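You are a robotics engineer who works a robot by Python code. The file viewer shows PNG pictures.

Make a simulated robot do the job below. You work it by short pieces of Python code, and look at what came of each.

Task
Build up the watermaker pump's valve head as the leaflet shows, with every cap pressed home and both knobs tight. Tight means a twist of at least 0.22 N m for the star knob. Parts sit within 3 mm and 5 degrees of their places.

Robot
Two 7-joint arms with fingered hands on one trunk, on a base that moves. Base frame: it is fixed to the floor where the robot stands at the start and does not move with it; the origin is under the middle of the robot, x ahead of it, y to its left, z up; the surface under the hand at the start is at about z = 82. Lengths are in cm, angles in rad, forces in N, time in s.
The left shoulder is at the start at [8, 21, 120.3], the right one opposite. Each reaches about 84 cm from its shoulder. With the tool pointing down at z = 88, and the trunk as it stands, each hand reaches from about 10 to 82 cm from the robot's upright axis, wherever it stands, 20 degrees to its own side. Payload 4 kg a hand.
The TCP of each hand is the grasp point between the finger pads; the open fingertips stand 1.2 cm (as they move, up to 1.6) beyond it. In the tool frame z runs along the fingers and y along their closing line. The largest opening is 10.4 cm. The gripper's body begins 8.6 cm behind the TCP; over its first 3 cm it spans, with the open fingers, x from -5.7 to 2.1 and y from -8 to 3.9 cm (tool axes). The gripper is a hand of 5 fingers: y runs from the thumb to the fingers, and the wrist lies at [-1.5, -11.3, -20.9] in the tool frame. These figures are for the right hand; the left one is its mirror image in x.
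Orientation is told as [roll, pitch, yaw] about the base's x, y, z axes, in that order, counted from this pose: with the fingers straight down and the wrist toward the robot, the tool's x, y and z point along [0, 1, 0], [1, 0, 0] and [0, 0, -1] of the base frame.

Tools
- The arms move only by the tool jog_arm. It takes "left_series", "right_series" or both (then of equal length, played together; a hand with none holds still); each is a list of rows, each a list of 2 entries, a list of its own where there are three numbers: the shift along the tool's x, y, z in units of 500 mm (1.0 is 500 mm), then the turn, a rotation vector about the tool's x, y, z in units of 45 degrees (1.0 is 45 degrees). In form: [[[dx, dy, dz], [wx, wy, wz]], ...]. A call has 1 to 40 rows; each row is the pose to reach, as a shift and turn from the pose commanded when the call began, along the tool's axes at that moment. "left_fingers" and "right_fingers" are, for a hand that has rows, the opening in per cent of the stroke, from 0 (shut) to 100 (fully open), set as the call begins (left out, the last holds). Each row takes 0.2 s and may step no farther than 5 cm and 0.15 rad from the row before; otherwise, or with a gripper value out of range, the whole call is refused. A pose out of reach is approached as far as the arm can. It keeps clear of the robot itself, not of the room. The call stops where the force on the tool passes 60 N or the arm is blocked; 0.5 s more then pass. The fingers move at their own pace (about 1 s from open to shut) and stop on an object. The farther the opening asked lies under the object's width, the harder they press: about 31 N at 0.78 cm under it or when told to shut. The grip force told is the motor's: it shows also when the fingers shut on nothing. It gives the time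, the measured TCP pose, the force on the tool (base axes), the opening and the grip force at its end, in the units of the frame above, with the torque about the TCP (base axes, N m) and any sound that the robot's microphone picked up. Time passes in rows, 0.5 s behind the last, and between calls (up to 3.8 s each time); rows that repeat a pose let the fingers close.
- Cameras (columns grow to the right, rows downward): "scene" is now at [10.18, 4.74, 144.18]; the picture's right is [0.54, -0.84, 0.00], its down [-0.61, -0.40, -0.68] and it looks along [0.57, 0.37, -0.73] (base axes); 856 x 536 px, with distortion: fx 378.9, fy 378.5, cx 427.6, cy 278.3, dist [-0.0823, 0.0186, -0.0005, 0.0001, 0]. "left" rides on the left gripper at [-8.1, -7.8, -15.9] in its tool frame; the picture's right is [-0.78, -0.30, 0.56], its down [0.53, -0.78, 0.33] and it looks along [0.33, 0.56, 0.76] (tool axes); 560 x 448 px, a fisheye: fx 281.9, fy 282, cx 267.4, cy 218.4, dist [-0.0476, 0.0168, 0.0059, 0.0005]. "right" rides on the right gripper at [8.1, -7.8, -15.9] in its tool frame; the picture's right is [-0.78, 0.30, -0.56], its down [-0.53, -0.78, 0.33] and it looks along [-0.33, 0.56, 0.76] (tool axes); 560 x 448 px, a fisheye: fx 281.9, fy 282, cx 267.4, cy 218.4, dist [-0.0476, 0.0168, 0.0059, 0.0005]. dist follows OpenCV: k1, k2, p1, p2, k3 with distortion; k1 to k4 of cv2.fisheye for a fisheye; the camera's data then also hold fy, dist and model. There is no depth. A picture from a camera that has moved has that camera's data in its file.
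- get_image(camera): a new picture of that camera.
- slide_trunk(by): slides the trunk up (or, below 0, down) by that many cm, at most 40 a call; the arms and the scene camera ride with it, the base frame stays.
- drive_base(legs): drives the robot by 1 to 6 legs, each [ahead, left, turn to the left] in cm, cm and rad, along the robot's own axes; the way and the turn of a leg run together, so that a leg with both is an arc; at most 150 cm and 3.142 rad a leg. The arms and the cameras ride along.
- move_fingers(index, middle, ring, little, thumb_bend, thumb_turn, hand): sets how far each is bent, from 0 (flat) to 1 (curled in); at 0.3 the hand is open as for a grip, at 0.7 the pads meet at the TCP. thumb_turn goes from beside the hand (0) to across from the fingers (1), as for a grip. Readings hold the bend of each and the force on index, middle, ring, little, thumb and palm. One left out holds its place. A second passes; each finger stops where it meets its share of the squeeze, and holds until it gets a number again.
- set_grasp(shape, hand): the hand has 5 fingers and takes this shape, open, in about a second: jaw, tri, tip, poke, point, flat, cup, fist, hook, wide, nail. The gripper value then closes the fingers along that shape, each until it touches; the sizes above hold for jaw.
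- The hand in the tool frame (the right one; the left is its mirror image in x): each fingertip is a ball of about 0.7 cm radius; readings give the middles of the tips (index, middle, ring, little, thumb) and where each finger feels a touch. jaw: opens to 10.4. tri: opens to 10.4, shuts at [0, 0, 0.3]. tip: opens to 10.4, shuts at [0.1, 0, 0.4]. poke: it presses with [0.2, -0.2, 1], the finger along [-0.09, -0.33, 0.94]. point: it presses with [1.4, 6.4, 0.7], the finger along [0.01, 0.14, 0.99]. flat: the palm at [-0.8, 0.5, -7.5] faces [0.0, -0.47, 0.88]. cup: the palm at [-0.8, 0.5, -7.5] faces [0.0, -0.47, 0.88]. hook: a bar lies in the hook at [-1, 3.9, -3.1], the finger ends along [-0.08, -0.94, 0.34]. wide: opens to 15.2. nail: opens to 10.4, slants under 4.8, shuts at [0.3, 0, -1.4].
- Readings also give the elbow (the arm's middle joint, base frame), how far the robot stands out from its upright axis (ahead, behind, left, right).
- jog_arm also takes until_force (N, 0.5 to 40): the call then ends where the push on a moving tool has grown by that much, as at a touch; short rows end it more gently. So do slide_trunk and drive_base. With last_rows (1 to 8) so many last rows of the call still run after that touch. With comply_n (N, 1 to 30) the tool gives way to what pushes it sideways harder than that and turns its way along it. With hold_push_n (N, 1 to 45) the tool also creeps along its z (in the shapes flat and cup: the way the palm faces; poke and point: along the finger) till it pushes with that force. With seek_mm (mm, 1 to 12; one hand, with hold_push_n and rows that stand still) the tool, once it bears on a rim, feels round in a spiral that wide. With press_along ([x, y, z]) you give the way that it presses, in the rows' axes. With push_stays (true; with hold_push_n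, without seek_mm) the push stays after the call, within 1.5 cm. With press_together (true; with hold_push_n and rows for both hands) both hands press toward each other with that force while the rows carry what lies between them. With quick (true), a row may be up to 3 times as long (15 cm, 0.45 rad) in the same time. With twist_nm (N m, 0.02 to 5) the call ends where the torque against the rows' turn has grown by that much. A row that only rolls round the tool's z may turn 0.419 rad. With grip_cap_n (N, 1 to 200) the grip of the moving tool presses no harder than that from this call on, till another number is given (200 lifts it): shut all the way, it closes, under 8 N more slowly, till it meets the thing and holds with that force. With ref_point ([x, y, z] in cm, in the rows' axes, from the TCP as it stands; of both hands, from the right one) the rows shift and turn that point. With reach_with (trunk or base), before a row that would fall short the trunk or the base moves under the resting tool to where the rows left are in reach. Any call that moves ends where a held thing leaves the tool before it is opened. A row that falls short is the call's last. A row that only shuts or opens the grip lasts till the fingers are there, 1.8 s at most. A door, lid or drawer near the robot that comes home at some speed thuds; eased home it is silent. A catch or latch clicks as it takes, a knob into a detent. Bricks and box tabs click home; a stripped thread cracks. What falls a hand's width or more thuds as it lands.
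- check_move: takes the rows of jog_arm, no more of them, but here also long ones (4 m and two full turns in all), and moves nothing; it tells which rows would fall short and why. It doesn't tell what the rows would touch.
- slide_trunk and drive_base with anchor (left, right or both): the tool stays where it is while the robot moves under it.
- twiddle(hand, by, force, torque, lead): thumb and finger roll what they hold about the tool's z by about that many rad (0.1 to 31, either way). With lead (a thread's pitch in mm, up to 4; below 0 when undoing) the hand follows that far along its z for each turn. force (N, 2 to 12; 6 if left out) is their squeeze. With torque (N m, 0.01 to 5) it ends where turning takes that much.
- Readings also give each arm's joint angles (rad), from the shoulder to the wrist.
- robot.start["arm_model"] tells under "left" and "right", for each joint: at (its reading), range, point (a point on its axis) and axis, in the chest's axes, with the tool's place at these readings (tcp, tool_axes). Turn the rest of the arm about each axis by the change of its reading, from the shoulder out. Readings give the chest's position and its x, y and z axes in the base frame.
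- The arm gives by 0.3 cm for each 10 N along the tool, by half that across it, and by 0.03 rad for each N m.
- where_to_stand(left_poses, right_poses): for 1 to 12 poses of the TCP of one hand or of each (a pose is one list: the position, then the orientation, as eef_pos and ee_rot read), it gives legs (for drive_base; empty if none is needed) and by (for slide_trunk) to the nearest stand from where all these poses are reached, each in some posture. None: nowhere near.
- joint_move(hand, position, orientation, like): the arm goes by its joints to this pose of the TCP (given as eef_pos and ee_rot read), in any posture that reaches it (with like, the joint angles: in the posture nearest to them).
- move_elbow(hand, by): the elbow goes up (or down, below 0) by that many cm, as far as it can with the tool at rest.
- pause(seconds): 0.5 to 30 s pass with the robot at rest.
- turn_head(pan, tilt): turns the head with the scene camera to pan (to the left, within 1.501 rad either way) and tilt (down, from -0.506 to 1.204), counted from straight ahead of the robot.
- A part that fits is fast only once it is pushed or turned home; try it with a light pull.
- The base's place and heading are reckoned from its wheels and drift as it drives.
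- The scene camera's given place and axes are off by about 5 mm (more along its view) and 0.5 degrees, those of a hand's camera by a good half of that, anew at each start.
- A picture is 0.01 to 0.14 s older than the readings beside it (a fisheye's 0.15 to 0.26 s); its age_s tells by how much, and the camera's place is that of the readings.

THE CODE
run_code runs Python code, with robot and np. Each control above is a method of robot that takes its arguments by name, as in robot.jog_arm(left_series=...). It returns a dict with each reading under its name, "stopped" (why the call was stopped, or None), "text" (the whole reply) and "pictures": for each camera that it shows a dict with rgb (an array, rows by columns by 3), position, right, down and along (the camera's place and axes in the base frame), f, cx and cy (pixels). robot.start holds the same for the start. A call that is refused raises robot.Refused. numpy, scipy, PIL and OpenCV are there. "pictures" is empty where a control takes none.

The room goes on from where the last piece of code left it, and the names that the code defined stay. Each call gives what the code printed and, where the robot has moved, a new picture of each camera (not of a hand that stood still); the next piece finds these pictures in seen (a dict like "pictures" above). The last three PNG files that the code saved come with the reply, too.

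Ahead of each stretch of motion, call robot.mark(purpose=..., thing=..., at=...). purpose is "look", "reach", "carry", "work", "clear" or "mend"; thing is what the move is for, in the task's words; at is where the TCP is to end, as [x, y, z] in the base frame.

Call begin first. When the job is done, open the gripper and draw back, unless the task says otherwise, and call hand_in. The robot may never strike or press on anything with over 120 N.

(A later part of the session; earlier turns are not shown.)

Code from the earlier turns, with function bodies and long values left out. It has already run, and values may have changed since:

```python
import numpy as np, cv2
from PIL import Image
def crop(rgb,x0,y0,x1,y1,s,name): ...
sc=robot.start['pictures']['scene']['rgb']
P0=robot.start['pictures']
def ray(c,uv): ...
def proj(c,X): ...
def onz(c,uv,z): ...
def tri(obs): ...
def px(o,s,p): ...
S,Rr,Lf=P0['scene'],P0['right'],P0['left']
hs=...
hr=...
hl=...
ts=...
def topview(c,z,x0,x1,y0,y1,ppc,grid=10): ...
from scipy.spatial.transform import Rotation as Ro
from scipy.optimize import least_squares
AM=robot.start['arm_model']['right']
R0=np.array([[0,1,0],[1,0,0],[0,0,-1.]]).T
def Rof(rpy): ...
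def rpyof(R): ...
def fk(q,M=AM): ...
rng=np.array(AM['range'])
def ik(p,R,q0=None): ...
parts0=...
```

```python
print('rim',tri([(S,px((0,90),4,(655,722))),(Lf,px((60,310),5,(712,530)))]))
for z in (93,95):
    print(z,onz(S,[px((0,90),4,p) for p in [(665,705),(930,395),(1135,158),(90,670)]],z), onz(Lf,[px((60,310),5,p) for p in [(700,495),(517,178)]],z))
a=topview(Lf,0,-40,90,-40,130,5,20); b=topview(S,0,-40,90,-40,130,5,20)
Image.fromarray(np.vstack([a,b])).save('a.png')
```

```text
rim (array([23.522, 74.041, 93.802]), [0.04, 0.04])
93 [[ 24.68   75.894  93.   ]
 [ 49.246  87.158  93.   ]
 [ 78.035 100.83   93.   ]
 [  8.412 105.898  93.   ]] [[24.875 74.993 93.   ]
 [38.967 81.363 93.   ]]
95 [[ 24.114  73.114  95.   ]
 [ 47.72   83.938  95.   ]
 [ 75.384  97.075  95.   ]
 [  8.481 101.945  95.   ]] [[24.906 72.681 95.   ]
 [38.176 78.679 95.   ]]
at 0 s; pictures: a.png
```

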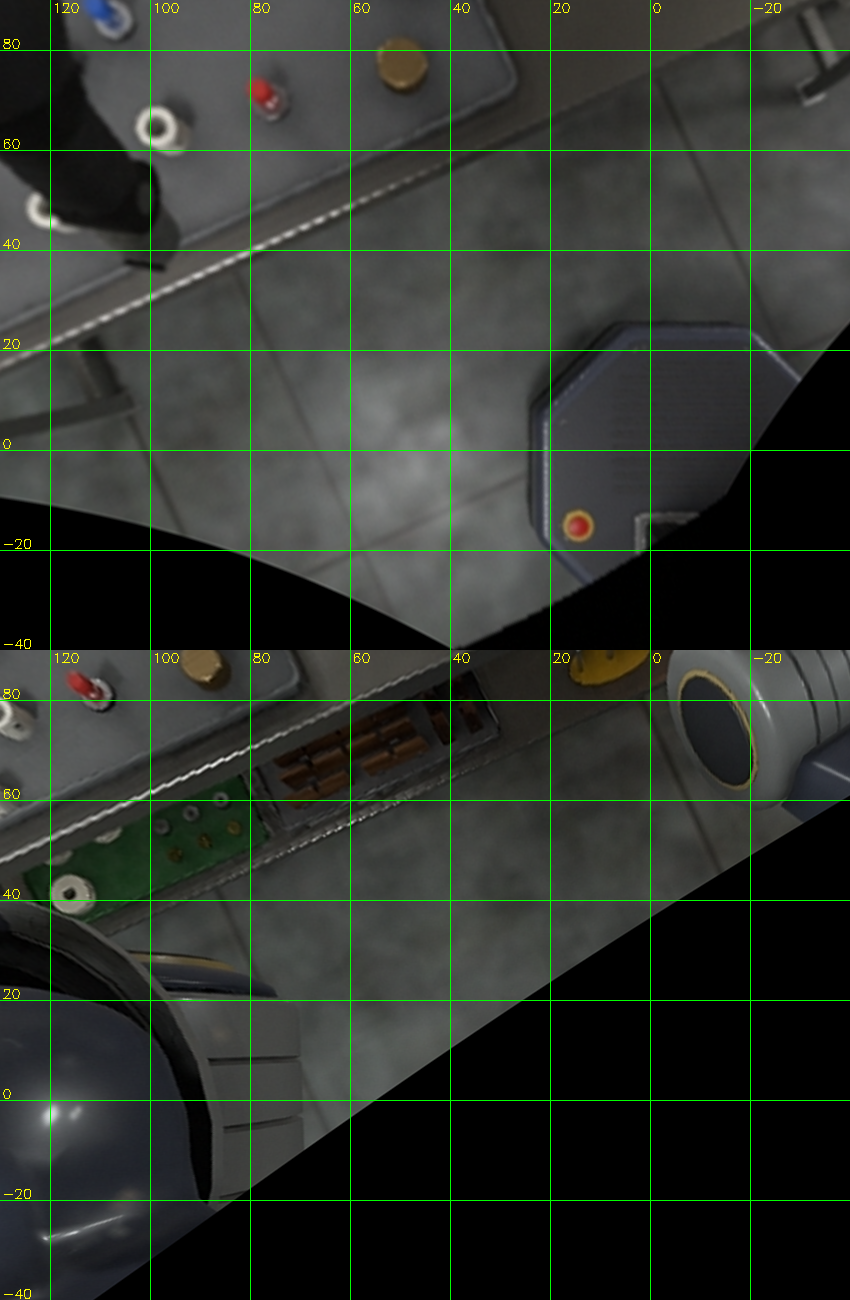

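```python
poses=[((61.3,87.6,84),.5),((68.3,76,84),.6),((32,72,84),.5),((32,72,96),.5),((31.5,58.6,85),1.5),((31.5,58.6,95),1.5),((40.5,50,95),1.2),((42.9,40.3,95),.8),((63.4,27.6,96),.3),((68,13,96),0),((68,13,96),-.6),((59.2,29.7,96),0.4)]
print(robot.where_to_stand(right_poses=[list(p)+[0,0,y] for p,y in poses])['text'])
for (sx,sy,hd,cz) in [(16.5,38.5,.6,120),(15,39,.6,120),(15,39,.6,125)]:
    Rb=Ro.from_euler('z',hd).as_matrix();b=np.array([sx,sy,0])-Rb@[8,-21,0]
    print('stand',b,hd,cz,'u',round(b[0]*.906+b[1]*.423,1))
    for p,y in poses:
        pp=Rb.T@(np.array(p)-b-[0,0,cz]);q,e=ik(pp,Rb.T@Rof([0,0,y]),np.array([-0.2,1.0,1.0,1.5,-0.5,-1.2,-0.5]))
        print('  ',p,y,q.round(2),round(e,2),(Rb@fk(q)[2][3]+b+[0,0,cz]).round(0))
```

```text
legs: [[7.5, 52.5, 0.0], [0.0, 0.0, 0.262]]
by: -20.0
stand [-1.96  51.315  0.   ] 0.6 120 u 19.9
   (61.3, 87.6, 84) 0.5 [-0.41  1.12  0.61  0.45 -0.74 -0.88  0.33] 0.0 [ 29.  61. 105.]
   (68.3, 76, 84) 0.6 [-0.27  1.03  0.81  0.71 -0.51 -0.94 -0.27] 0.0 [ 31.  58. 104.]
   (32, 72, 84) 0.5 [-0.8   0.12  0.06  1.9  -0.47 -1.56  0.73] 0.0 [17. 40. 90.]
   (32, 72, 96) 0.5 [-1.44  0.6   0.85  2.04 -0.83 -1.73  0.21] 0.0 [ 8. 52. 95.]
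   (31.5, 58.6, 85) 1.5 [-0.98 -0.36  0.88  2.22  0.67 -1.44 -0.59] 0.0 [15. 27. 92.]
   (31.5, 58.6, 95) 1.5 [ 1.32  1.27 -1.7   2.38  1.17 -1.06  0.18] 0.01 [ 37.  18. 111.]
   (40.5, 50, 95) 1.2 [ 1.72  1.44 -1.72  2.27  1.4  -0.9  -0.05] 0.01 [ 28.  11. 116.]
   (42.9, 40.3, 95) 0.8 [-0.16  1.7   1.85  2.29 -1.03 -1.73 -2.36] 0.01 [ 37.  60. 125.]
   (63.4, 27.6, 96) 0.3 [ 0.21  1.48  1.59  1.56 -0.84 -1.5  -1.51] 0.0 [ 43.  51. 117.]
   (68, 13, 96) 0 [ 0.63  1.37  1.37  1.14 -0.72 -1.39 -1.16] 0.0 [ 46.  39. 114.]
   (68, 13, 96) -0.6 [ 0.46  1.26  1.24  1.26 -0.9  -1.18 -0.45] 0.0 [ 44.  44. 110.]
   (59.2, 29.7, 96) 0.4 [ 0.15  1.55  1.66  1.72 -0.89 -1.56 -1.71] 0.0 [ 43.  53. 120.]
stand [-3.46  51.815  0.   ] 0.6 120 u 18.8
   (61.3, 87.6, 84) 0.5 [-0.35  1.14  0.54  0.38 -0.69 -0.86  0.34] 0.01 [ 30.  61. 106.]
   (68.3, 76, 84) 0.6 [-0.2   1.06  0.75  0.63 -0.48 -0.92 -0.26] 0.0 [ 32.  58. 104.]
   (32, 72, 84) 0.5 [-0.78  0.12  0.1   1.9  -0.45 -1.53  0.68] 0.0 [15. 40. 90.]
   (32, 72, 96) 0.5 [-1.45  0.65  0.94  2.04 -0.84 -1.68  0.13] 0.0 [ 6. 53. 95.]
   (31.5, 58.6, 85) 1.5 [-1.05 -0.34  1.    2.19  0.71 -1.47 -0.63] 0.0 [14. 28. 92.]
   (31.5, 58.6, 95) 1.5 [ 1.36  1.27 -1.68  2.34  1.22 -1.07  0.09] 0.0 [ 34.  18. 111.]
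   (40.5, 50, 95) 1.2 [ 1.72  1.37 -1.67  2.21  1.42 -0.98 -0.12] 0.01 [ 26.  11. 114.]
   (42.9, 40.3, 95) 0.8 [-0.13  1.7   1.84  2.23 -1.03 -1.72 -2.32] 0.0 [ 36.  60. 124.]
   (63.4, 27.6, 96) 0.3 [ 0.25  1.46  1.57  1.49 -0.82 -1.49 -1.47] 0.0 [ 42.  51. 117.]
   (68, 13, 96) 0 [ 0.67  1.36  1.32  1.05 -0.69 -1.37 -1.1 ] 0.0 [ 44.  39. 113.]
   (68, 13, 96) -0.6 [ 0.5   1.26  1.2   1.18 -0.89 -1.17 -0.4 ] 0.0 [ 43.  43. 110.]
   (59.2, 29.7, 96) 0.4 [ 0.18  1.53  1.65  1.66 -0.88 -1.55 -1.67] 0.0 [ 41.  53. 119.]
stand [-3.46  51.815  0.   ] 0.6 125 u 18.8
   (61.3, 87.6, 84) 0.5 [-0.27  1.16  0.27  0.13 -0.57 -0.7   0.51] 0.04 [ 32.  59. 111.]
   (68.3, 76, 84) 0.6 [-0.12  1.01  0.56  0.47 -0.36 -0.78 -0.18] 0.0 [ 33.  56. 108.]
   (32, 72, 84) 0.5 [-0.57  0.04 -0.12  1.8  -0.45 -1.38  0.77] 0.0 [15. 38. 95.]
   (32, 72, 96) 0.5 [-1.12  0.31  0.5   2.01 -0.55 -1.72  0.46] 0.0 [13. 46. 96.]
   (31.5, 58.6, 85) 1.5 [-0.82 -0.38  0.75  2.07  0.69 -1.3  -0.74] 0.0 [12. 27. 98.]
   (31.5, 58.6, 95) 1.5 [-0.72 -0.02  0.85  2.28  0.58 -1.85 -0.75] 0.01 [13. 37. 95.]
   (40.5, 50, 95) 1.2 [ 1.07  0.12 -0.51  2.17  0.68 -1.89 -0.81] 0.0 [16. 37. 95.]
   (42.9, 40.3, 95) 0.8 [-0.13  1.52  1.98  2.18 -0.82 -1.72 -2.34] 0.0 [ 36.  60. 124.]
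   (63.4, 27.6, 96) 0.3 [ 0.25  1.31  1.57  1.46 -0.67 -1.45 -1.46] 0.0 [ 41.  51. 117.]
   (68, 13, 96) 0 [ 0.69  1.22  1.26  1.02 -0.55 -1.31 -1.1 ] 0.0 [ 43.  38. 114.]
   (68, 13, 96) -0.6 [ 0.51  1.13  1.17  1.15 -0.78 -1.11 -0.37] 0.0 [ 41.  43. 112.]
   (59.2, 29.7, 96) 0.4 [ 0.18  1.38  1.69  1.63 -0.73 -1.52 -1.68] 0.0 [ 41.  53. 120.]
at 0 s; pictures: scene
```

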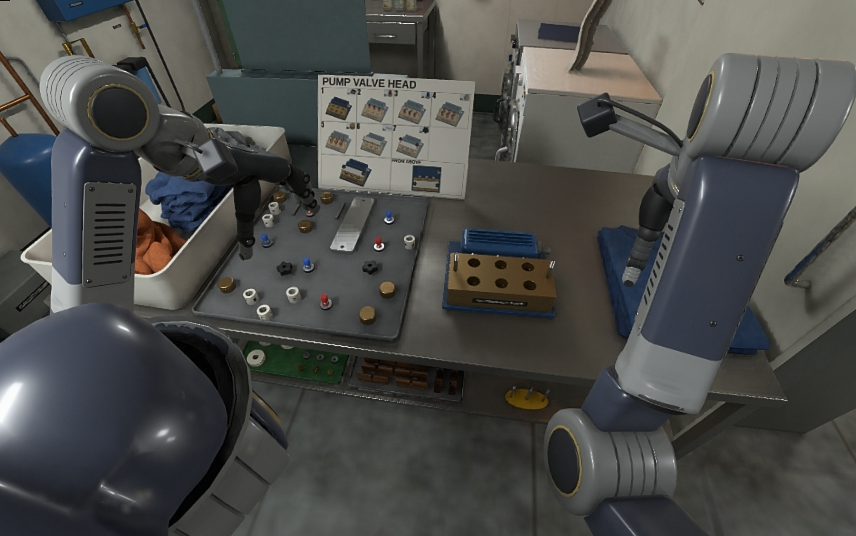

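```python
robot.mark(purpose='reach',thing='valve head parts on the tray',at=[42.5,74.5,113.8])
r=robot.drive_base(legs=[[9.0,47.6,0.5]])
print(r['text'])
r=robot.turn_head(pan=-0.5,tilt=0.95)
print(r['text'])
```

```text
t: 3.6
left_eef_pos: [4.51, 102.04, 111.17]
left_ee_rot: [-0.004, 0.002, 0.517]
left_wrist_force: [0.0, 0.3, -0.2]
left_wrist_torque: [-0.02, -0.01, -0.03]
left_width: 10.39
left_grasp_force: 0.1
left_shape: jaw
left_bend: [0.3, 0.3, 0.3, 0.3, 0.3, 0.97]
left_finger forces: [0.1, 0.0, 0.0, 0.0, 0.1, 0.0]
left_fingertips: [[-0.6, 5.87, 0.37], [1.09, 5.88, 0.46], [2.8, 5.99, -0.06], [4.36, 5.7, -1.87], [0.04, -6.0, 0.13]]
left_joint angles: [-1.532, -1.161, 2.52, 1.965, 1.381, -1.927, 0.038]
left_elbow: [-21.26, 92.36, 106.92]
right_eef_pos: [42.27, 74.79, 113.81]
right_ee_rot: [-0.005, 0.001, 0.513]
right_wrist_force: [-0.1, 0.1, 0.2]
right_wrist_torque: [0.02, -0.04, -0.02]
right_width: 10.34
right_grasp_force: 0.0
right_shape: jaw
right_bend: [0.3, 0.3, 0.3, 0.3, 0.3, 0.97]
right_finger forces: [0.1, 0.0, 0.0, 0.0, 0.0, 0.0]
right_fingertips: [[0.61, 5.85, 0.32], [-1.07, 5.89, 0.4], [-2.82, 5.86, 0.01], [-4.35, 5.75, -1.88], [-0.03, -5.9, 0.21]]
right_joint angles: [-0.691, 1.203, 0.183, 1.478, -0.565, -2.014, 0.154]
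right_elbow: [23.93, 59.19, 107.37]
trunk travel left (down, up): [-57.8, 26.2]
robot x, y, heading: [-2.95, 47.59, 0.512]
stands out: [60.2, 27.0, 54.5, 29.8]
chest position: [-2.73, 47.99, 120.24]
chest axes: [[0.8703, 0.4926, -0.0021], [-0.4926, 0.8703, -0.0025], [0.0006, 0.0032, 1.0]]
head pan, tilt: [0.576, 0.819]
t: 5.3
left_eef_pos: [4.74, 102.01, 111.22]
left_ee_rot: [-0.003, 0.002, 0.517]
left_wrist_force: [0.7, -0.6, 0.7]
left_wrist_torque: [0.0, -0.02, -0.02]
left_width: 10.39
left_grasp_force: 0.0
left_shape: jaw
left_bend: [0.3, 0.3, 0.3, 0.3, 0.3, 0.97]
left_finger forces: [0.1, 0.0, 0.1, 0.0, 0.0, 0.0]
left_fingertips: [[-0.6, 5.87, 0.37], [1.09, 5.88, 0.46], [2.8, 5.99, -0.06], [4.36, 5.7, -1.87], [0.04, -6.0, 0.13]]
left_joint angles: [-1.532, -1.161, 2.52, 1.967, 1.381, -1.927, 0.038]
left_elbow: [-21.26, 92.36, 106.92]
right_eef_pos: [42.42, 74.86, 113.9]
right_ee_rot: [-0.003, 0.001, 0.513]
right_wrist_force: [0.6, 1.4, 0.1]
right_wrist_torque: [0.02, -0.01, 0.0]
right_width: 10.34
right_grasp_force: 0.2
right_shape: jaw
right_bend: [0.3, 0.3, 0.3, 0.3, 0.3, 0.97]
right_finger forces: [0.0, 0.1, 0.0, 0.0, 0.0, 0.0]
right_fingertips: [[0.61, 5.85, 0.32], [-1.07, 5.89, 0.4], [-2.82, 5.86, 0.01], [-4.35, 5.75, -1.88], [-0.03, -5.9, 0.21]]
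right_joint angles: [-0.691, 1.203, 0.183, 1.478, -0.565, -2.014, 0.154]
right_elbow: [23.93, 59.19, 107.37]
trunk travel left (down, up): [-57.8, 26.2]
robot x, y, heading: [-2.96, 47.59, 0.512]
stands out: [60.2, 27.0, 54.5, 29.9]
chest position: [-2.79, 48.04, 120.36]
chest axes: [[0.8703, 0.4925, -0.002], [-0.4925, 0.8703, -0.0018], [0.0009, 0.0025, 1.0]]
head pan, tilt: [-0.501, 0.949]
at 5 s; pictures: scene, right, left
```

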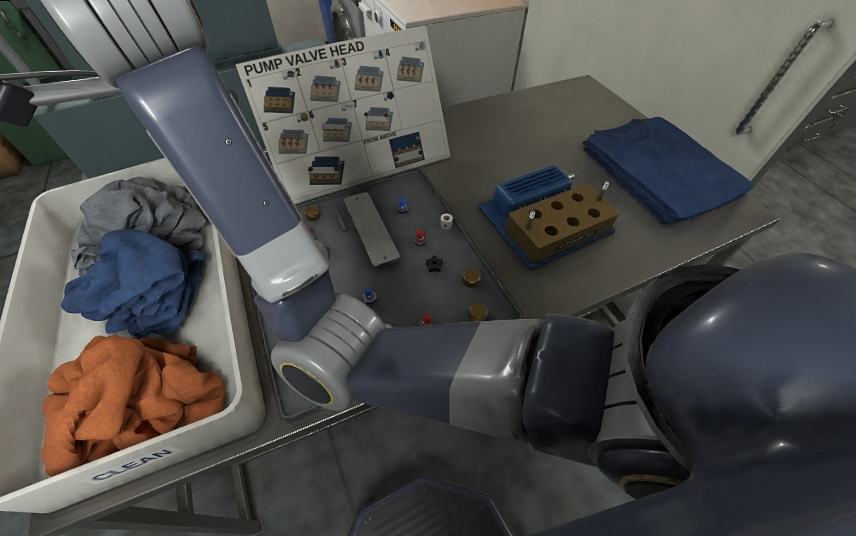

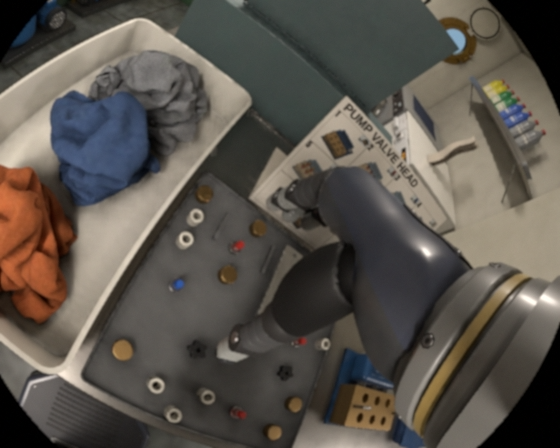

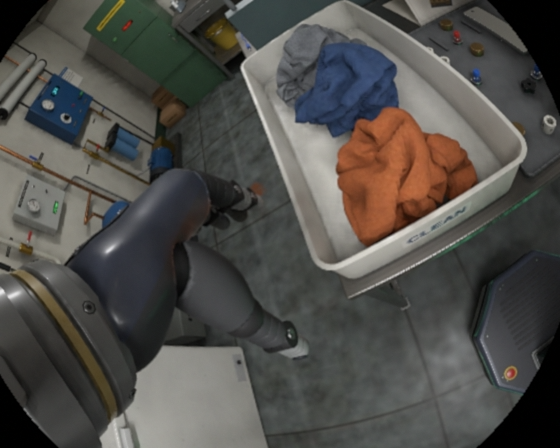

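```python
P1=dict(seen); st=r
crop(P1['scene']['rgb'],230,20,455,205,6,'a.png')
crop(P1['right']['rgb'],75,165,345,448,4,'b.png')
crop(P1['scene']['rgb'],290,160,630,330,4,'c.png')
```

```text
at 5 s; pictures: a.png, b.png, c.png
```

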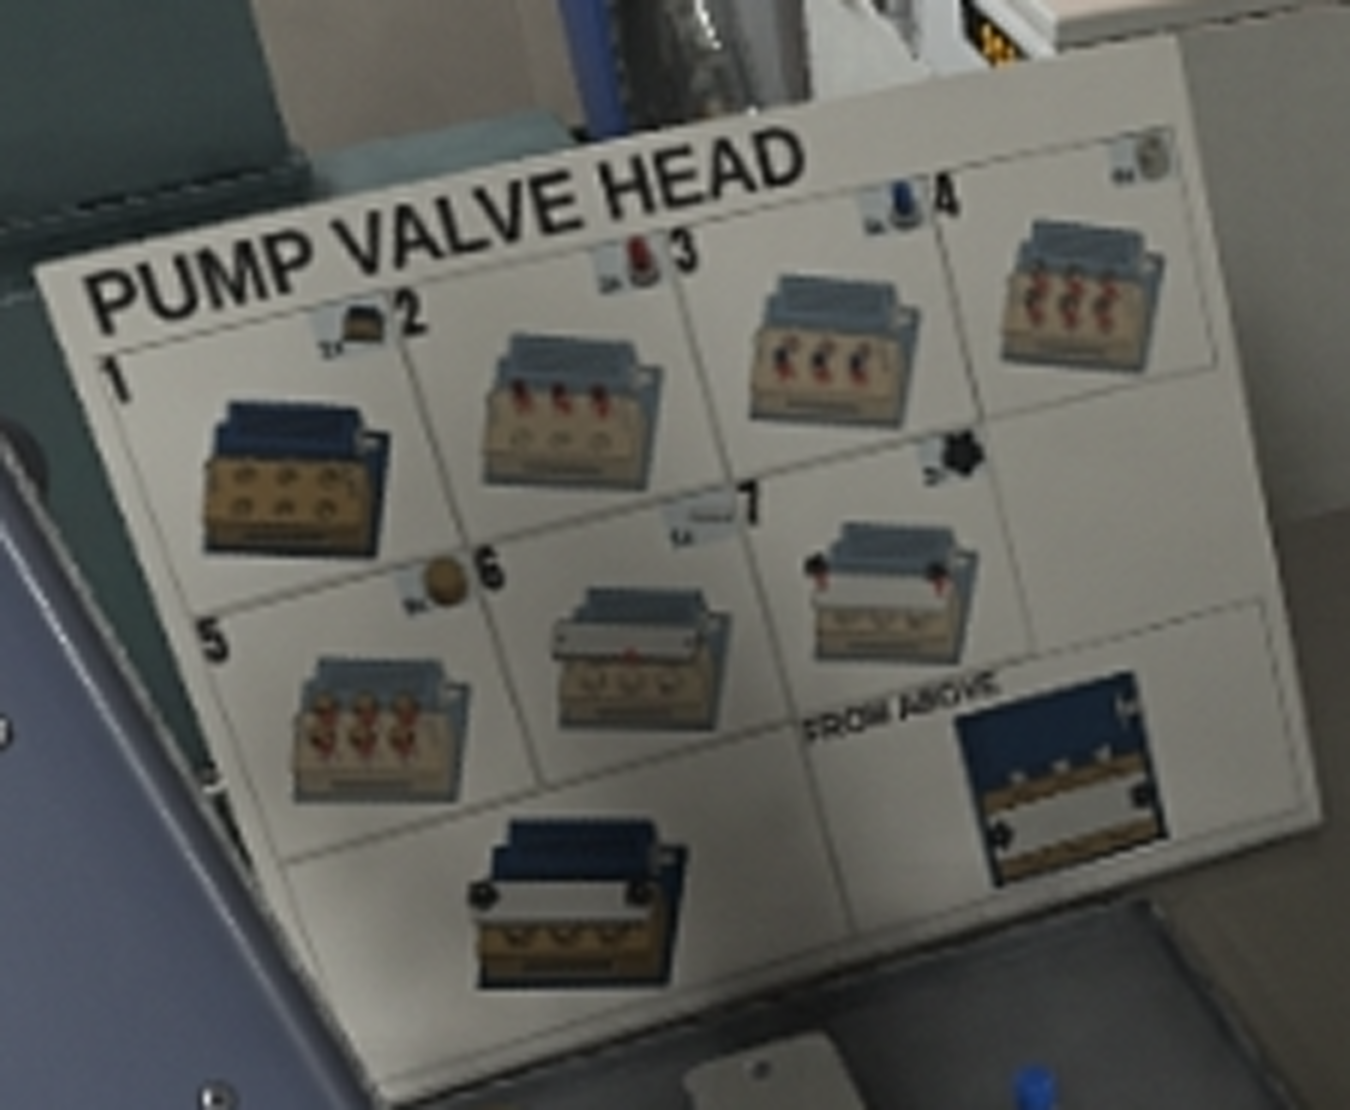

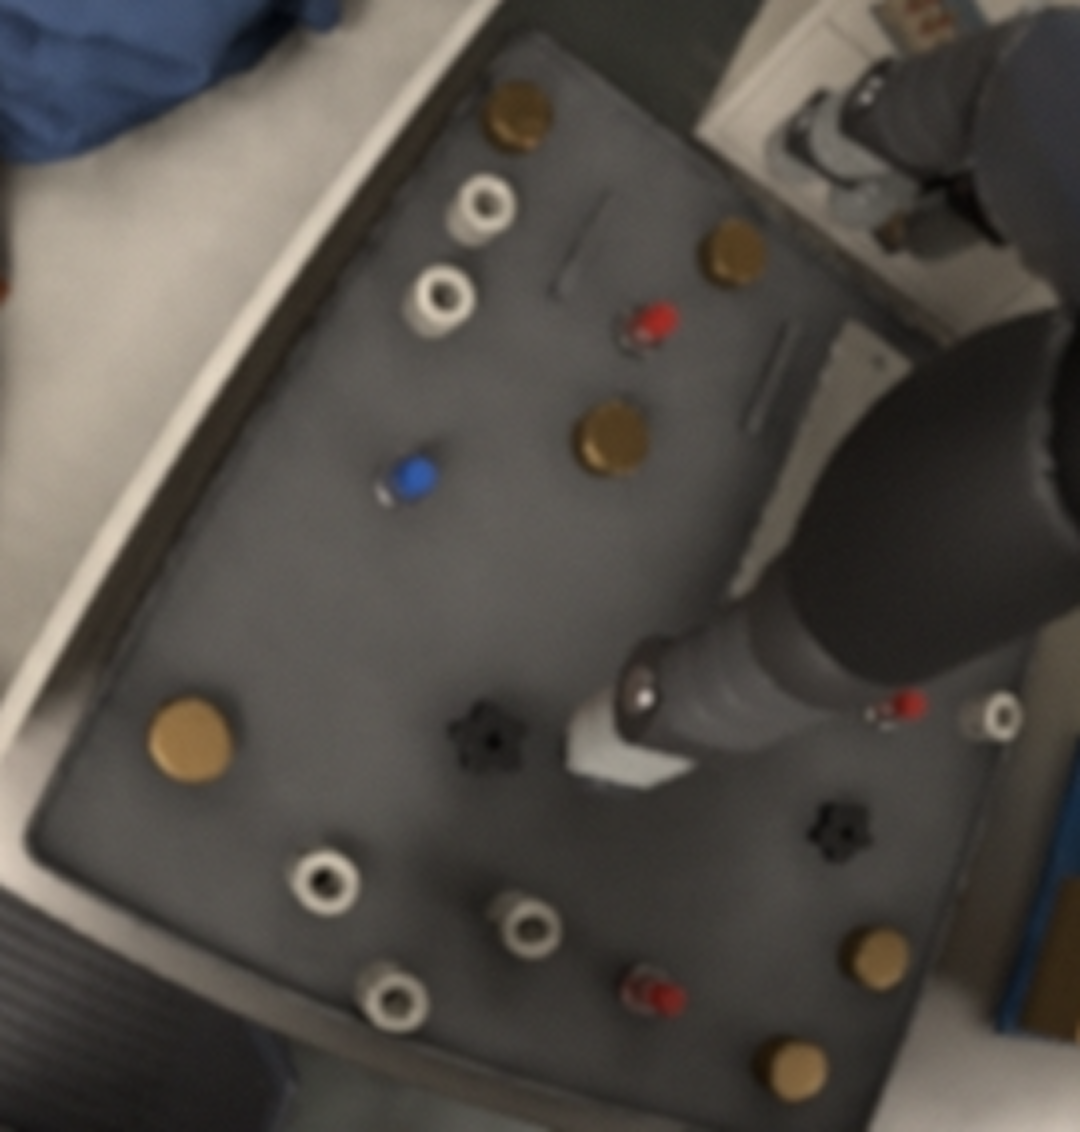

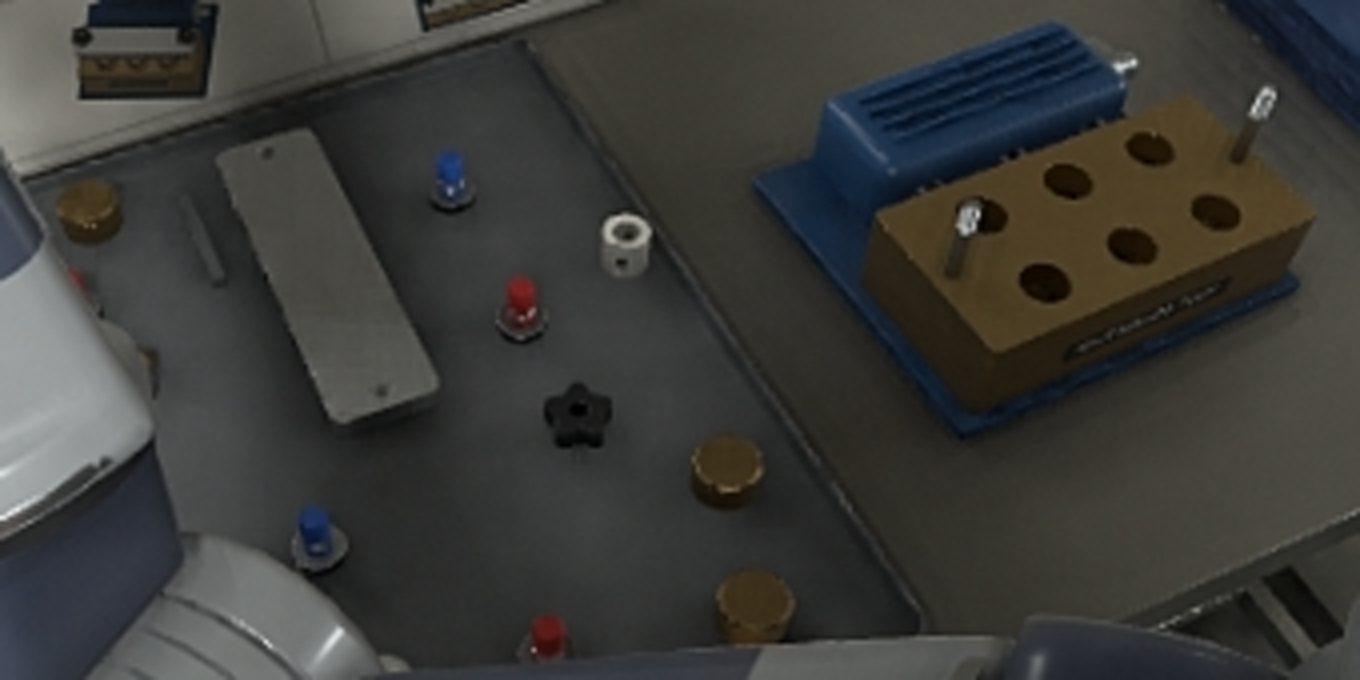

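```python
robot.mark(purpose='reach',thing='red poppet',at=[61,75.5,85.5])
r=robot.set_grasp(shape='tip',hand='right')
print(r['text'])
```

```text
t: 6.2
left_eef_pos: [4.74, 102.01, 111.23]
left_ee_rot: [-0.003, 0.002, 0.515]
left_wrist_force: [-0.3, 0.1, 0.6]
left_wrist_torque: [-0.01, 0.01, 0.03]
left_width: 10.39
left_grasp_force: 0.1
left_shape: jaw
left_bend: [0.3, 0.3, 0.3, 0.3, 0.3, 0.97]
left_finger forces: [0.0, 0.0, 0.0, 0.1, 0.0, 0.0]
left_fingertips: [[-0.6, 5.87, 0.37], [1.09, 5.88, 0.46], [2.8, 5.99, -0.06], [4.36, 5.7, -1.87], [0.04, -6.0, 0.13]]
left_joint angles: [-1.532, -1.161, 2.52, 1.967, 1.381, -1.927, 0.038]
left_elbow: [-21.26, 92.36, 106.92]
right_eef_pos: [42.41, 74.86, 113.91]
right_ee_rot: [-0.003, 0.001, 0.513]
right_wrist_force: [0.8, -1.1, 0.3]
right_wrist_torque: [-0.03, 0.02, -0.01]
right_width: 10.33
right_grasp_force: 0.1
right_shape: tip
right_bend: [0.31, 0.9, 0.92, 0.92, 0.3, 0.97]
right_finger forces: [0.0, 0.1, 0.0, 0.0, 0.0, 0.1]
right_fingertips: [[0.16, 5.81, 0.4], [-0.94, -0.46, -4.22], [-2.48, -0.8, -5.08], [-3.71, -0.92, -5.74], [-0.03, -5.9, 0.21]]
right_joint angles: [-0.691, 1.203, 0.183, 1.478, -0.565, -2.016, 0.154]
right_elbow: [23.93, 59.19, 107.37]
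trunk travel left (down, up): [-57.8, 26.2]
robot x, y, heading: [-2.96, 47.59, 0.512]
stands out: [59.3, 27.0, 54.5, 29.9]
chest position: [-2.79, 48.03, 120.36]
chest axes: [[0.8703, 0.4925, -0.002], [-0.4925, 0.8703, -0.0018], [0.0008, 0.0025, 1.0]]
head pan, tilt: [-0.501, 0.949]
at 6 s; pictures: scene
```

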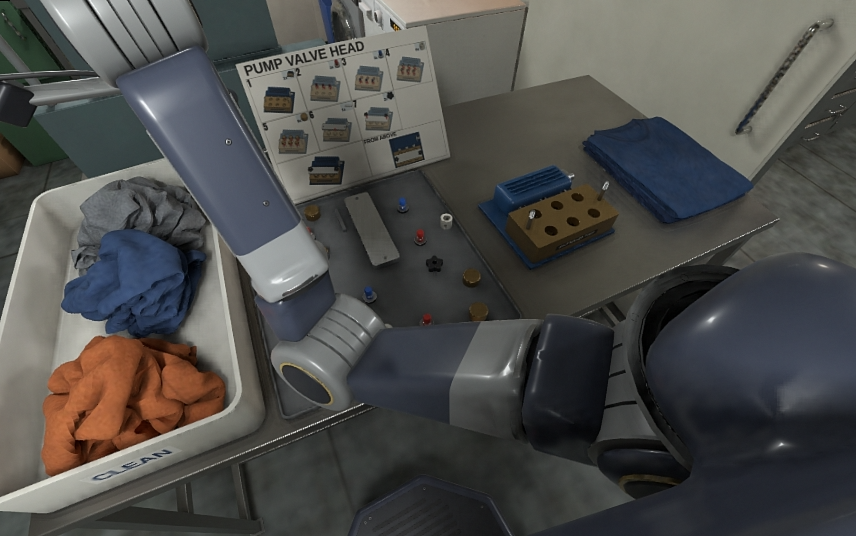

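```python
OBS=[] # (camdict, camname, stand, feature, uv, sigma)
def add(c,name,stand,o,s,d,sig=0.6):
    for k,p in d.items(): OBS.append((c,name,stand,k,np.array(px(o,s,p)),sig))
nm=['hB1','hB2','hB3','hF1','hF2','hF3','sLb','sRb','sLt','sRt','cFL','cFR','cBL']
add(S,'scene',0,(430,215),7,dict(zip(nm[:6],hs[:6])),.3);add(Rr,'right',0,(0,0),5,dict(zip(nm[:6],hr[:6])),.3);add(Lf,'left',0,(170,30),3,dict(zip(nm[1:6],hl[1:6])),.4)
add(S,'scene',0,(430,215),7,dict(zip(nm[6:],hs[6:])),.8);add(Rr,'right',0,(0,0),5,dict(zip(nm[6:],hr[6:])),.8);add(Lf,'left',0,(170,30),3,dict(zip(nm[6:],hl[6:])),.8)
add(S,'scene',0,(185,175),5,{k:v[0] for k,v in ts.items()});add(Lf,'left',0,(170,30),3,{k:v[1] for k,v in ts.items()})
add(S,'scene',0,(185,175),5,dict(capFL=(473,100),cage1=(443,152),cage2=(413,211),blueL=(395,302),capMid=(601,246),capFar=(708,104),knobL=(496,459),cageA=(323,592),cageN=(393,673),phole2=(893,126)))
add(Rr,'right',0,(0,0),5,dict(cageR=(81,563),blueFar=(35,378)))
add(P1['scene'],'scene',1,(290,160),4,dict(hB2=(1068,181),hB3=(1150,148),hF1=(1045,283),hF2=(1133,246),hF3=(1216,212)),.3)
add(P1['scene'],'scene',1,(290,160),4,dict(sLb=(953,273),sRb=(1238,160),sLt=(970,205),sRt=(1267,93),cFL=(995,352),cFR=(1316,216),cBL=(874,213),cageR=(627,229),blueFar=(451,161),redFar=(522,288),knobR=(578,409),capR1=(728,462),capR2=(755,599),redNear=(548,629),blueMid=(314,519),capFar=(89,203),phole2=(267,152),phole=(381,390)),.7)
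add(P1['right'],'right',1,(75,165),4,dict(capFL=(520,115),cage1=(487,203),cage2=(446,295),blueL=(417,477),redFarL=(659,320),capMid=(614,436),capFar=(736,250),capL=(190,740),knobL=(490,740),cageA=(326,883),cageN=(396,1002),cageMid=(532,929),redNear=(668,999),knobR=(846,832),capR1=(880,959),capR2=(799,1071),redFar=(909,705),cageR=(1001,716),phole2=(880,361)))
add(P1['left'],'left',1,(0,0),1,dict(redFarL=(456.5,34.5),blueL=(476,73),capMid=(477,48)),1.)
def corr(c,m):
    Rc=np.stack([c['right'],c['down'],c['along']],1)
    u,_,vt=np.linalg.svd(Rc);Rc=u@vt
    R2=Rc@Ro.from_rotvec(m[3:6]).as_matrix()
    d=dict(c);d['position']=c['position']+Rc@m[:3];d['right'],d['down'],d['along']=R2.T
    return d
def drift(c,d,piv=np.array([-3,47.6,0])):
    Rz=Ro.from_euler('z',d[2]).as_matrix();e=dict(c)
    e['position']=Rz@(c['position']-piv)+piv+[d[0],d[1],0]
    for k in('right','down','along'):e[k]=Rz@c[k]
    return e
def BA(OBS,extra=None):
    F=sorted({o[3] for o in OBS});idx={k:i for i,k in enumerate(F)}
    X0=[]
    for k in F:
        o=[(a[0],a[4]) for a in OBS if a[3]==k]
        X0.append(tri(o)[0] if len(o)>1 else onz(o[0][0],o[0][1],85))
    G={}
    for o in OBS:G.setdefault(id(o[0]),[]).append(o)
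    G=[(g[0][0],g[0][1],g[0][2],np.array([idx[o[3]] for o in g]),np.array([o[4] for o in g]),np.array([o[5] for o in g])) for g in G.values()]
    names=['scene','right','left']
    def f(x):
        M=x[:18].reshape(3,6);D=x[18:21];Pp=x[21:21+6*len(G)].reshape(-1,6);X=x[21+6*len(G):].reshape(-1,3);res=[]
        for j,(c,n,s,ii,uv,sg) in enumerate(G):
            cc=corr(c,M[names.index(n)]+Pp[j])
            if s==0: cc=drift(cc,D)
            res.append(((proj(cc,X[ii])-uv)/sg[:,None]).ravel())
        res+=[(M[0]/[.4,.4,.6,.007,.007,.007]),(M[1:]/[.25,.25,.3,.004,.004,.004]).ravel(),D/[1.5,1.5,.02],(Pp/[.03,.03,.03,.0008,.0008,.0008]).ravel()]
        if extra: res.append(extra({k:X[i] for k,i in idx.items()}))
        return np.concatenate(res)
    s=least_squares(f,np.r_[np.zeros(21+6*len(G)),np.ravel(X0)],loss='soft_l1',x_scale='jac')
    x=s.x;C=np.linalg.inv(s.jac.T@s.jac)
    return dict(zip(names,x[:18].reshape(3,6))),x[18:21],dict(zip(F,x[21+6*len(G):].reshape(-1,3))),np.sqrt(np.diag(C))[:18].reshape(3,6),np.sqrt(np.mean(s.fun**2))
def ex(X):
    r=[]
    for grp,sg in [(nm[:6]+['cFL','cFR','cBL'],.03),([k for k in X if k.startswith('cap')],.05),([k for k in X if k.startswith('cage')],.05),([k for k in X if k[:3] in('red','blu')],.08)]:
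        z=np.array([X[k][2] for k in grp]);r+=list((z-z.mean())/sg)
    return np.array(r)
MT,D0,MAP,sd,rms=BA(OBS,ex)
print(MT,D0,rms);print(sd)
for k,v in MAP.items():print(k,v)
c=robot.get_image(camera='right')['pictures']['right']
crop(c['rgb'],190,130,400,400,4,'a.png')
```

```text
{'scene': array([ 0.327, -0.241,  0.381, -0.004, -0.   , -0.005]), 'right': array([ 0.173, -0.004,  0.203,  0.001,  0.001,  0.001]), 'left': array([ 0.126,  0.103, -0.117, -0.001,  0.   , -0.   ])} [ 0.094 -0.282  0.011] 0.421990744617401
[[0.239 0.252 0.232 0.003 0.003 0.003]
 [0.219 0.202 0.247 0.003 0.003 0.002]
 [0.218 0.193 0.244 0.003 0.003 0.002]]
blueFar [70.297 55.866 84.692]
blueL [46.427 75.644 84.709]
blueMid [46.327 60.763 84.704]
cBL [63.744 33.544 87.663]
cFL [54.695 28.621 87.657]
cFR [64.824  9.878 87.658]
cage1 [56.501 84.291 84.098]
cage2 [52.267 81.551 84.1  ]
cageA [32.82  64.117 84.097]
cageMid [38.42  56.867 84.105]
cageN [31.625 58.162 84.094]
cageR [65.699 46.113 84.101]
capFL [61.035 87.503 83.418]
capFar [68.054 76.11  83.412]
capL [32.019 71.809 83.408]
capMid [56.098 72.017 83.408]
capR1 [50.925 41.296 83.425]
capR2 [43.242 40.435 83.433]
hB1 [63.992 27.956 87.659]
hB2 [66.61  22.95  87.664]
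hB3 [69.281 17.964 87.664]
hF1 [59.291 25.475 87.655]
hF2 [61.953 20.475 87.666]
hF3 [64.624 15.475 87.661]
knobL [42.631 64.538 83.521]
knobR [53.92  48.611 83.592]
pc1 [55.918 55.789 82.568]
pc2 [53.342 60.634 82.89 ]
phole [55.527 58.616 82.953]
phole2 [72.649 66.605 83.083]
redFar [60.792 51.6   84.698]
redFarL [60.811 75.462 84.692]
redNear [40.786 49.844 84.7  ]
sLb [59.824 30.009 87.537]
sLt [59.65  30.061 92.412]
sRb [68.673 13.23  87.629]
sRt [68.471 13.356 92.414]
trayc [42.23  32.453 82.224]
trayc2 [23.169 72.589 82.027]
at 6 s; pictures: a.png
```

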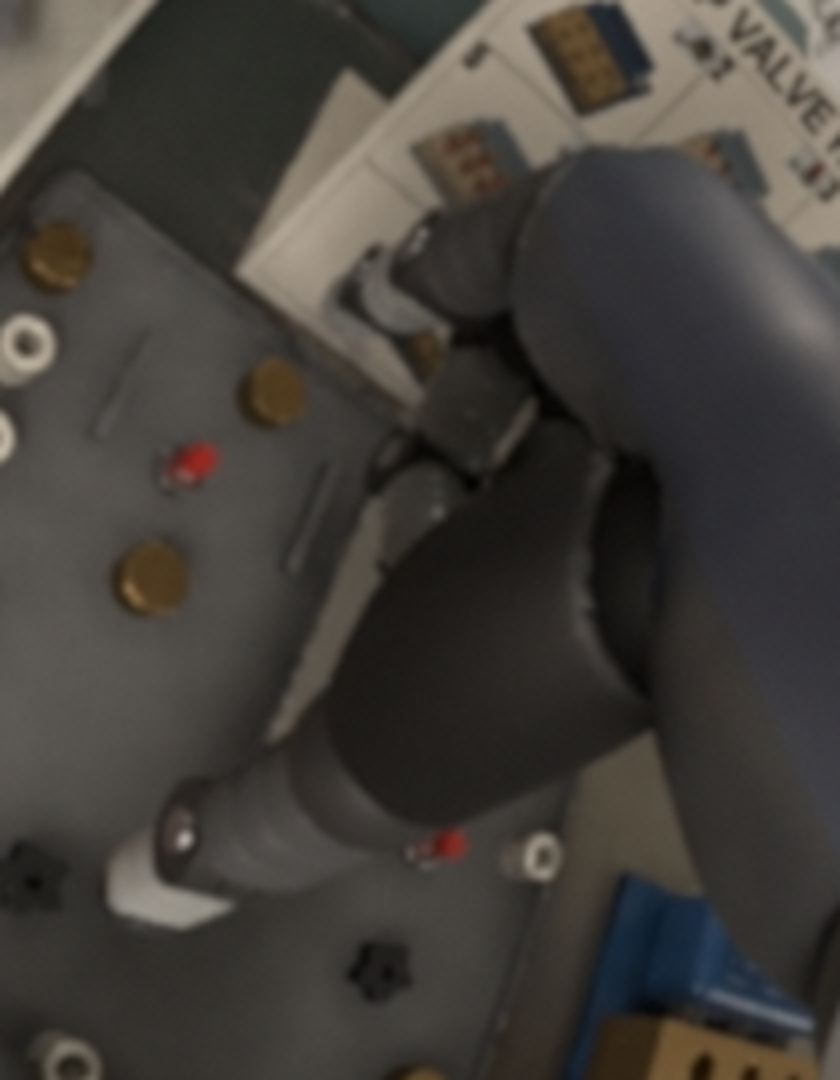

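```python
ST={'r':r}
def cur():
    s=ST['r'];return np.array(s['right_eef_pos'],float),Rof(s['right_ee_rot'])
def torows(PR):
    p0,Rc=cur()
    return [[list(map(float,Rc.T@(np.array(p)-p0)/50.)),list(map(float,Ro.from_matrix(Rc.T@R).as_rotvec()/(np.pi/4)))] for p,R in PR]
def plan(wps,rpy=None,vmax=4.6,acc=1.6,vend=0.6,rad=4.,wmax=0.135,tspan=(0,1)):
    # smooth path through wps (base frame); orientation goes to rpy along the way
    p0,Rc=cur();a0=rpyof(Rc)
    a1=a0.copy() if rpy is None else (np.array([0,0,rpy],float) if np.isscalar(rpy) else np.array(rpy,float))
    W=[p0]+[np.array(w,float) for w in wps];pts=[W[0]]
    for i in range(1,len(W)-1):
        a,b,c=W[i-1],W[i],W[i+1];la,lc=np.linalg.norm(b-a),np.linalg.norm(c-b)
        A=b+(a-b)/la*min(rad,la*.5);C=b+(c-b)/lc*min(rad,lc*.5)
        pts+=list(np.linspace(pts[-1],A,30))[1:]
        pts+=[(1-t)**2*A+2*t*(1-t)*b+t*t*C for t in np.linspace(0,1,20)[1:]]
    pts+=list(np.linspace(pts[-1],W[-1],40))[1:];pts=np.array(pts)
    ds=np.r_[0,np.linalg.norm(np.diff(pts,axis=0),axis=1)];s=np.cumsum(ds)
    f=s/s[-1] if s[-1]>1e-3 else np.linspace(0,1,len(s))
    f=np.clip((f-tspan[0])/(tspan[1]-tspan[0]),0,1);f=0.5*f+0.5*(f*f*(3-2*f))
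    ang=a0+f[:,None]*(a1-a0)
    e=np.cumsum(np.maximum(ds,np.r_[0,np.linalg.norm(np.diff(ang,axis=0),axis=1)]/wmax*vmax)+1e-9);L=e[-1]
    ss=[];x=0;v=0
    while x<L:
        v=min(v+acc,vmax,max(vend,np.sqrt(2*acc*.6*(L-x))*.75));x+=v;ss.append(x)
    ss=np.array(ss)*L/ss[-1]
    return [(np.array([np.interp(t,e,pts[:,k]) for k in range(3)]),Rof([np.interp(t,e,ang[:,k]) for k in range(3)])) for t in ss]
def show(r):
    print('t',r['t'],'stop',r['stopped'],'p',r['right_eef_pos'],'rot',r['right_ee_rot'],'F',r['right_wrist_force'],'T',r['right_wrist_torque'],'w',r['right_width'],'g',r['right_grasp_force'])
    print('  tips',r['right_fingertips'][0],r['right_fingertips'][4],'ff',r['right_finger forces'],'q',r['right_joint angles'],'elb',r['right_elbow'],'chest',r['chest position'])
    known=('t:','left_','right_','trunk travel','robot x','stands out','chest ','head pan')
    for l in r['text'].split('\n'):
        if not l.startswith(known) or 'mean' in l or 'touch' in l and l.startswith('right'): print('  >',l)
def jog(PR,f=None,quiet=False,**kw):
    if f is not None: kw['right_fingers']=float(f)
    r=robot.jog_arm(right_series=torows(PR),**kw);ST['r']=r
    if not quiet: show(r)
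    return r
def chk(PR):
    t=robot.check_move(right_series=torows(PR))['text'];print(t);return t
SHOTS=[]
def snap(tag=''):
    c=robot.get_image(camera='right')['pictures']['right'];c=dict(c);c['tag']=tag;c['st']=ST['r'];SHOTS.append(c);return c
def cc(c): return corr(c,MT['right'])
g=MAP['redFarL']
PR=plan([[g[0],g[1],89.5]],0.55)
print(len(PR));chk(PR)
jog(PR,f=32)
c=snap('hover red1')
crop(c['rgb'],150,130,370,350,5,'a.png')
```

```text
11
every row is in reach
right fingertips at the last pose, as now bent (base frame): [[65.5, 78.5, 89.3], [60.8, 74.3, 93.8], [61.3, 72.8, 94.6], [61.8, 71.7, 95.2], [55.6, 72.2, 89.4]]
t 9.6 stop None p [60.68, 75.49, 89.44] rot [0.001, 0.001, 0.548] F [0.2, -0.9, 0.1] T [-0.02, 0.02, -0.02] w 3.22 g 0.0
  tips [-0.02, 2.39, 0.47] [0.0, -2.39, 0.28] ff [0.0, 0.0, 0.0, 0.0, 0.0, 0.1] q [-0.384, 0.929, 0.328, 0.941, -0.319, -1.19, 0.082] elb [28.28, 51.62, 100.89] chest [-2.74, 48.01, 120.36]
  > right joints allow a turn about the tool's z of: [1.047, -1.222]
at 10 s; pictures: scene, right, a.png
```

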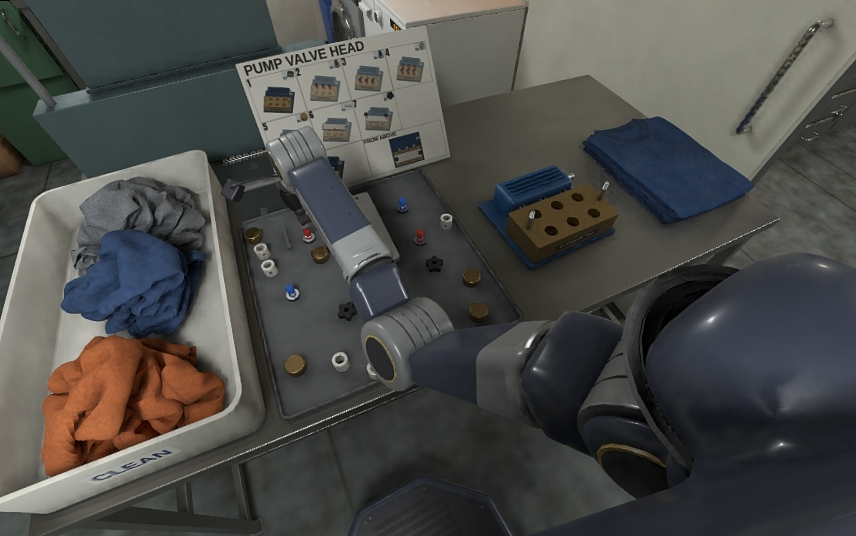

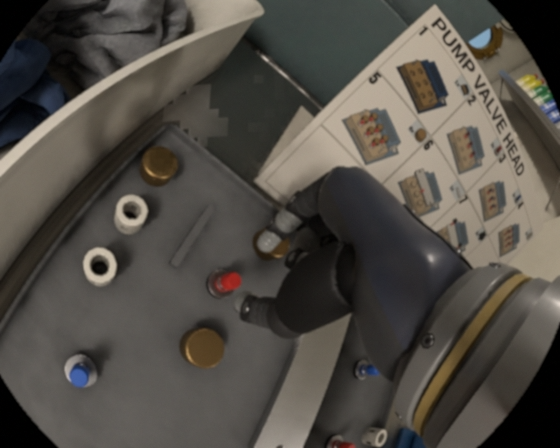

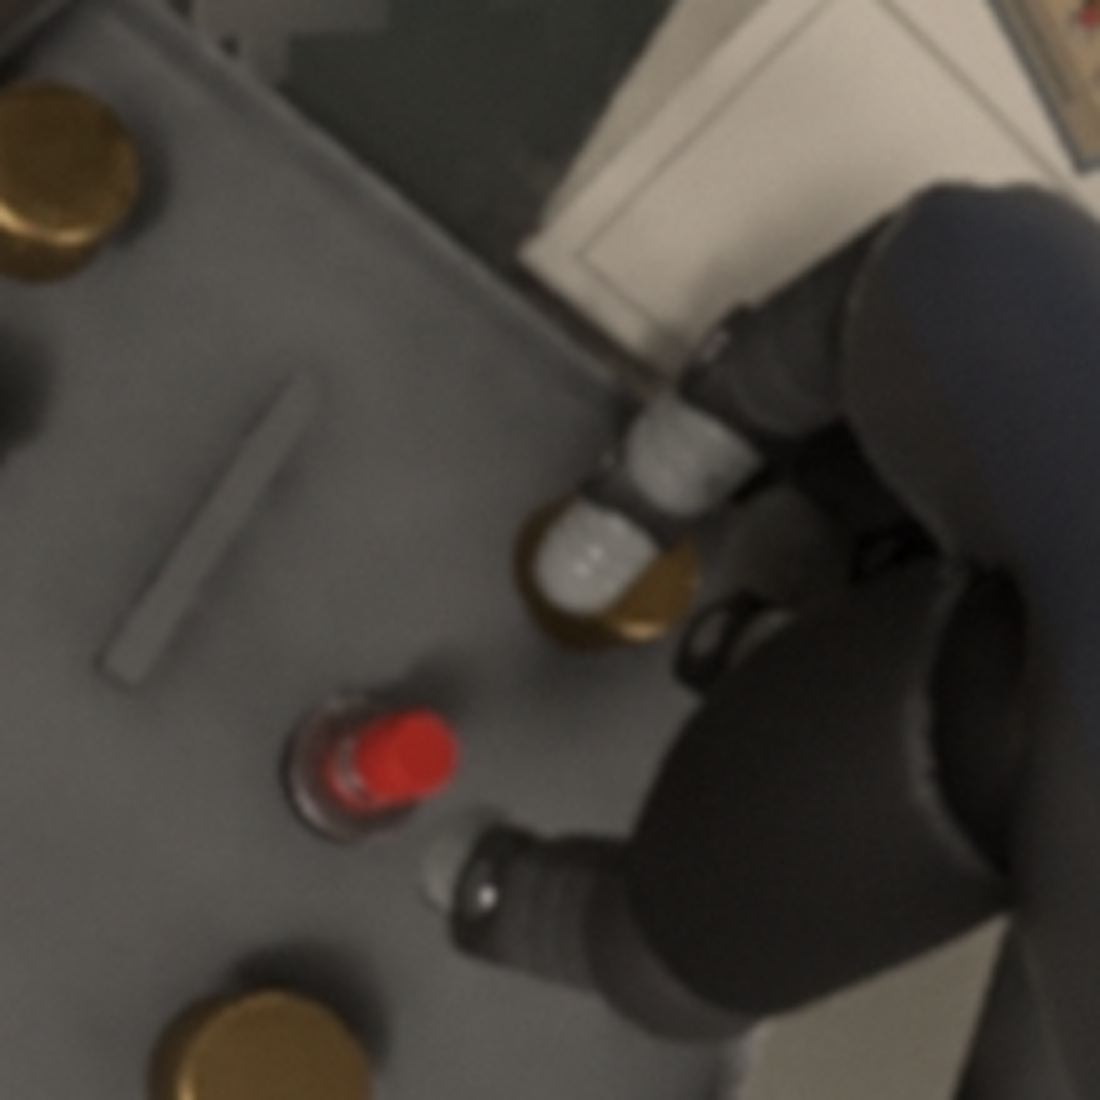

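```python
P2=dict(seen)
def circ(C,r,n=72): 
    t=np.linspace(0,2*np.pi,n,endpoint=False);return np.array(C)+r*np.stack([np.cos(t),np.sin(t),0*t],1)
def ov(c,box,s,name,curves=(),pts=(),gain=1.,gam=1.):
    x0,y0,x1,y1=[int(v) for v in box];x0=max(x0,0);y0=max(y0,0)
    im=cv2.resize(c['rgb'][y0:y1,x0:x1],None,fx=s,fy=s,interpolation=cv2.INTER_CUBIC)
    im=(255*np.clip(gain*(im/255.)**gam,0,1)).astype(np.uint8)
    for X in curves:
        uv=(proj(c,X)-[x0,y0]+.5)*s-.5
        for p in uv: cv2.circle(im,(int(round(p[0])),int(round(p[1]))),1,(0,255,0),-1)
    for X in pts:
        p=(proj(c,X)-[x0,y0]+.5)*s-.5;cv2.drawMarker(im,(int(round(p[0])),int(round(p[1]))),(0,255,255),0,10,1)
    if name: Image.fromarray(im).save(name)
    return im
def tipsW(st):
    p=np.array(st['right_eef_pos']);R=Rof(st['right_ee_rot']);return [p+R@np.array(st['right_fingertips'][i]) for i in (0,4)]
crop(c['rgb'],335,30,535,265,5,'a.png')
ov(cc(c),(50,135,300,400),5,'b.png',pts=list(MAP.values())+tipsW(ST['r']),gam=.8)
ov(corr(P2['scene'],MT['scene']),(235,210,375,390),7,'c.png',pts=list(MAP.values()))
```

```text
at 10 s; pictures: a.png, b.png, c.png
```

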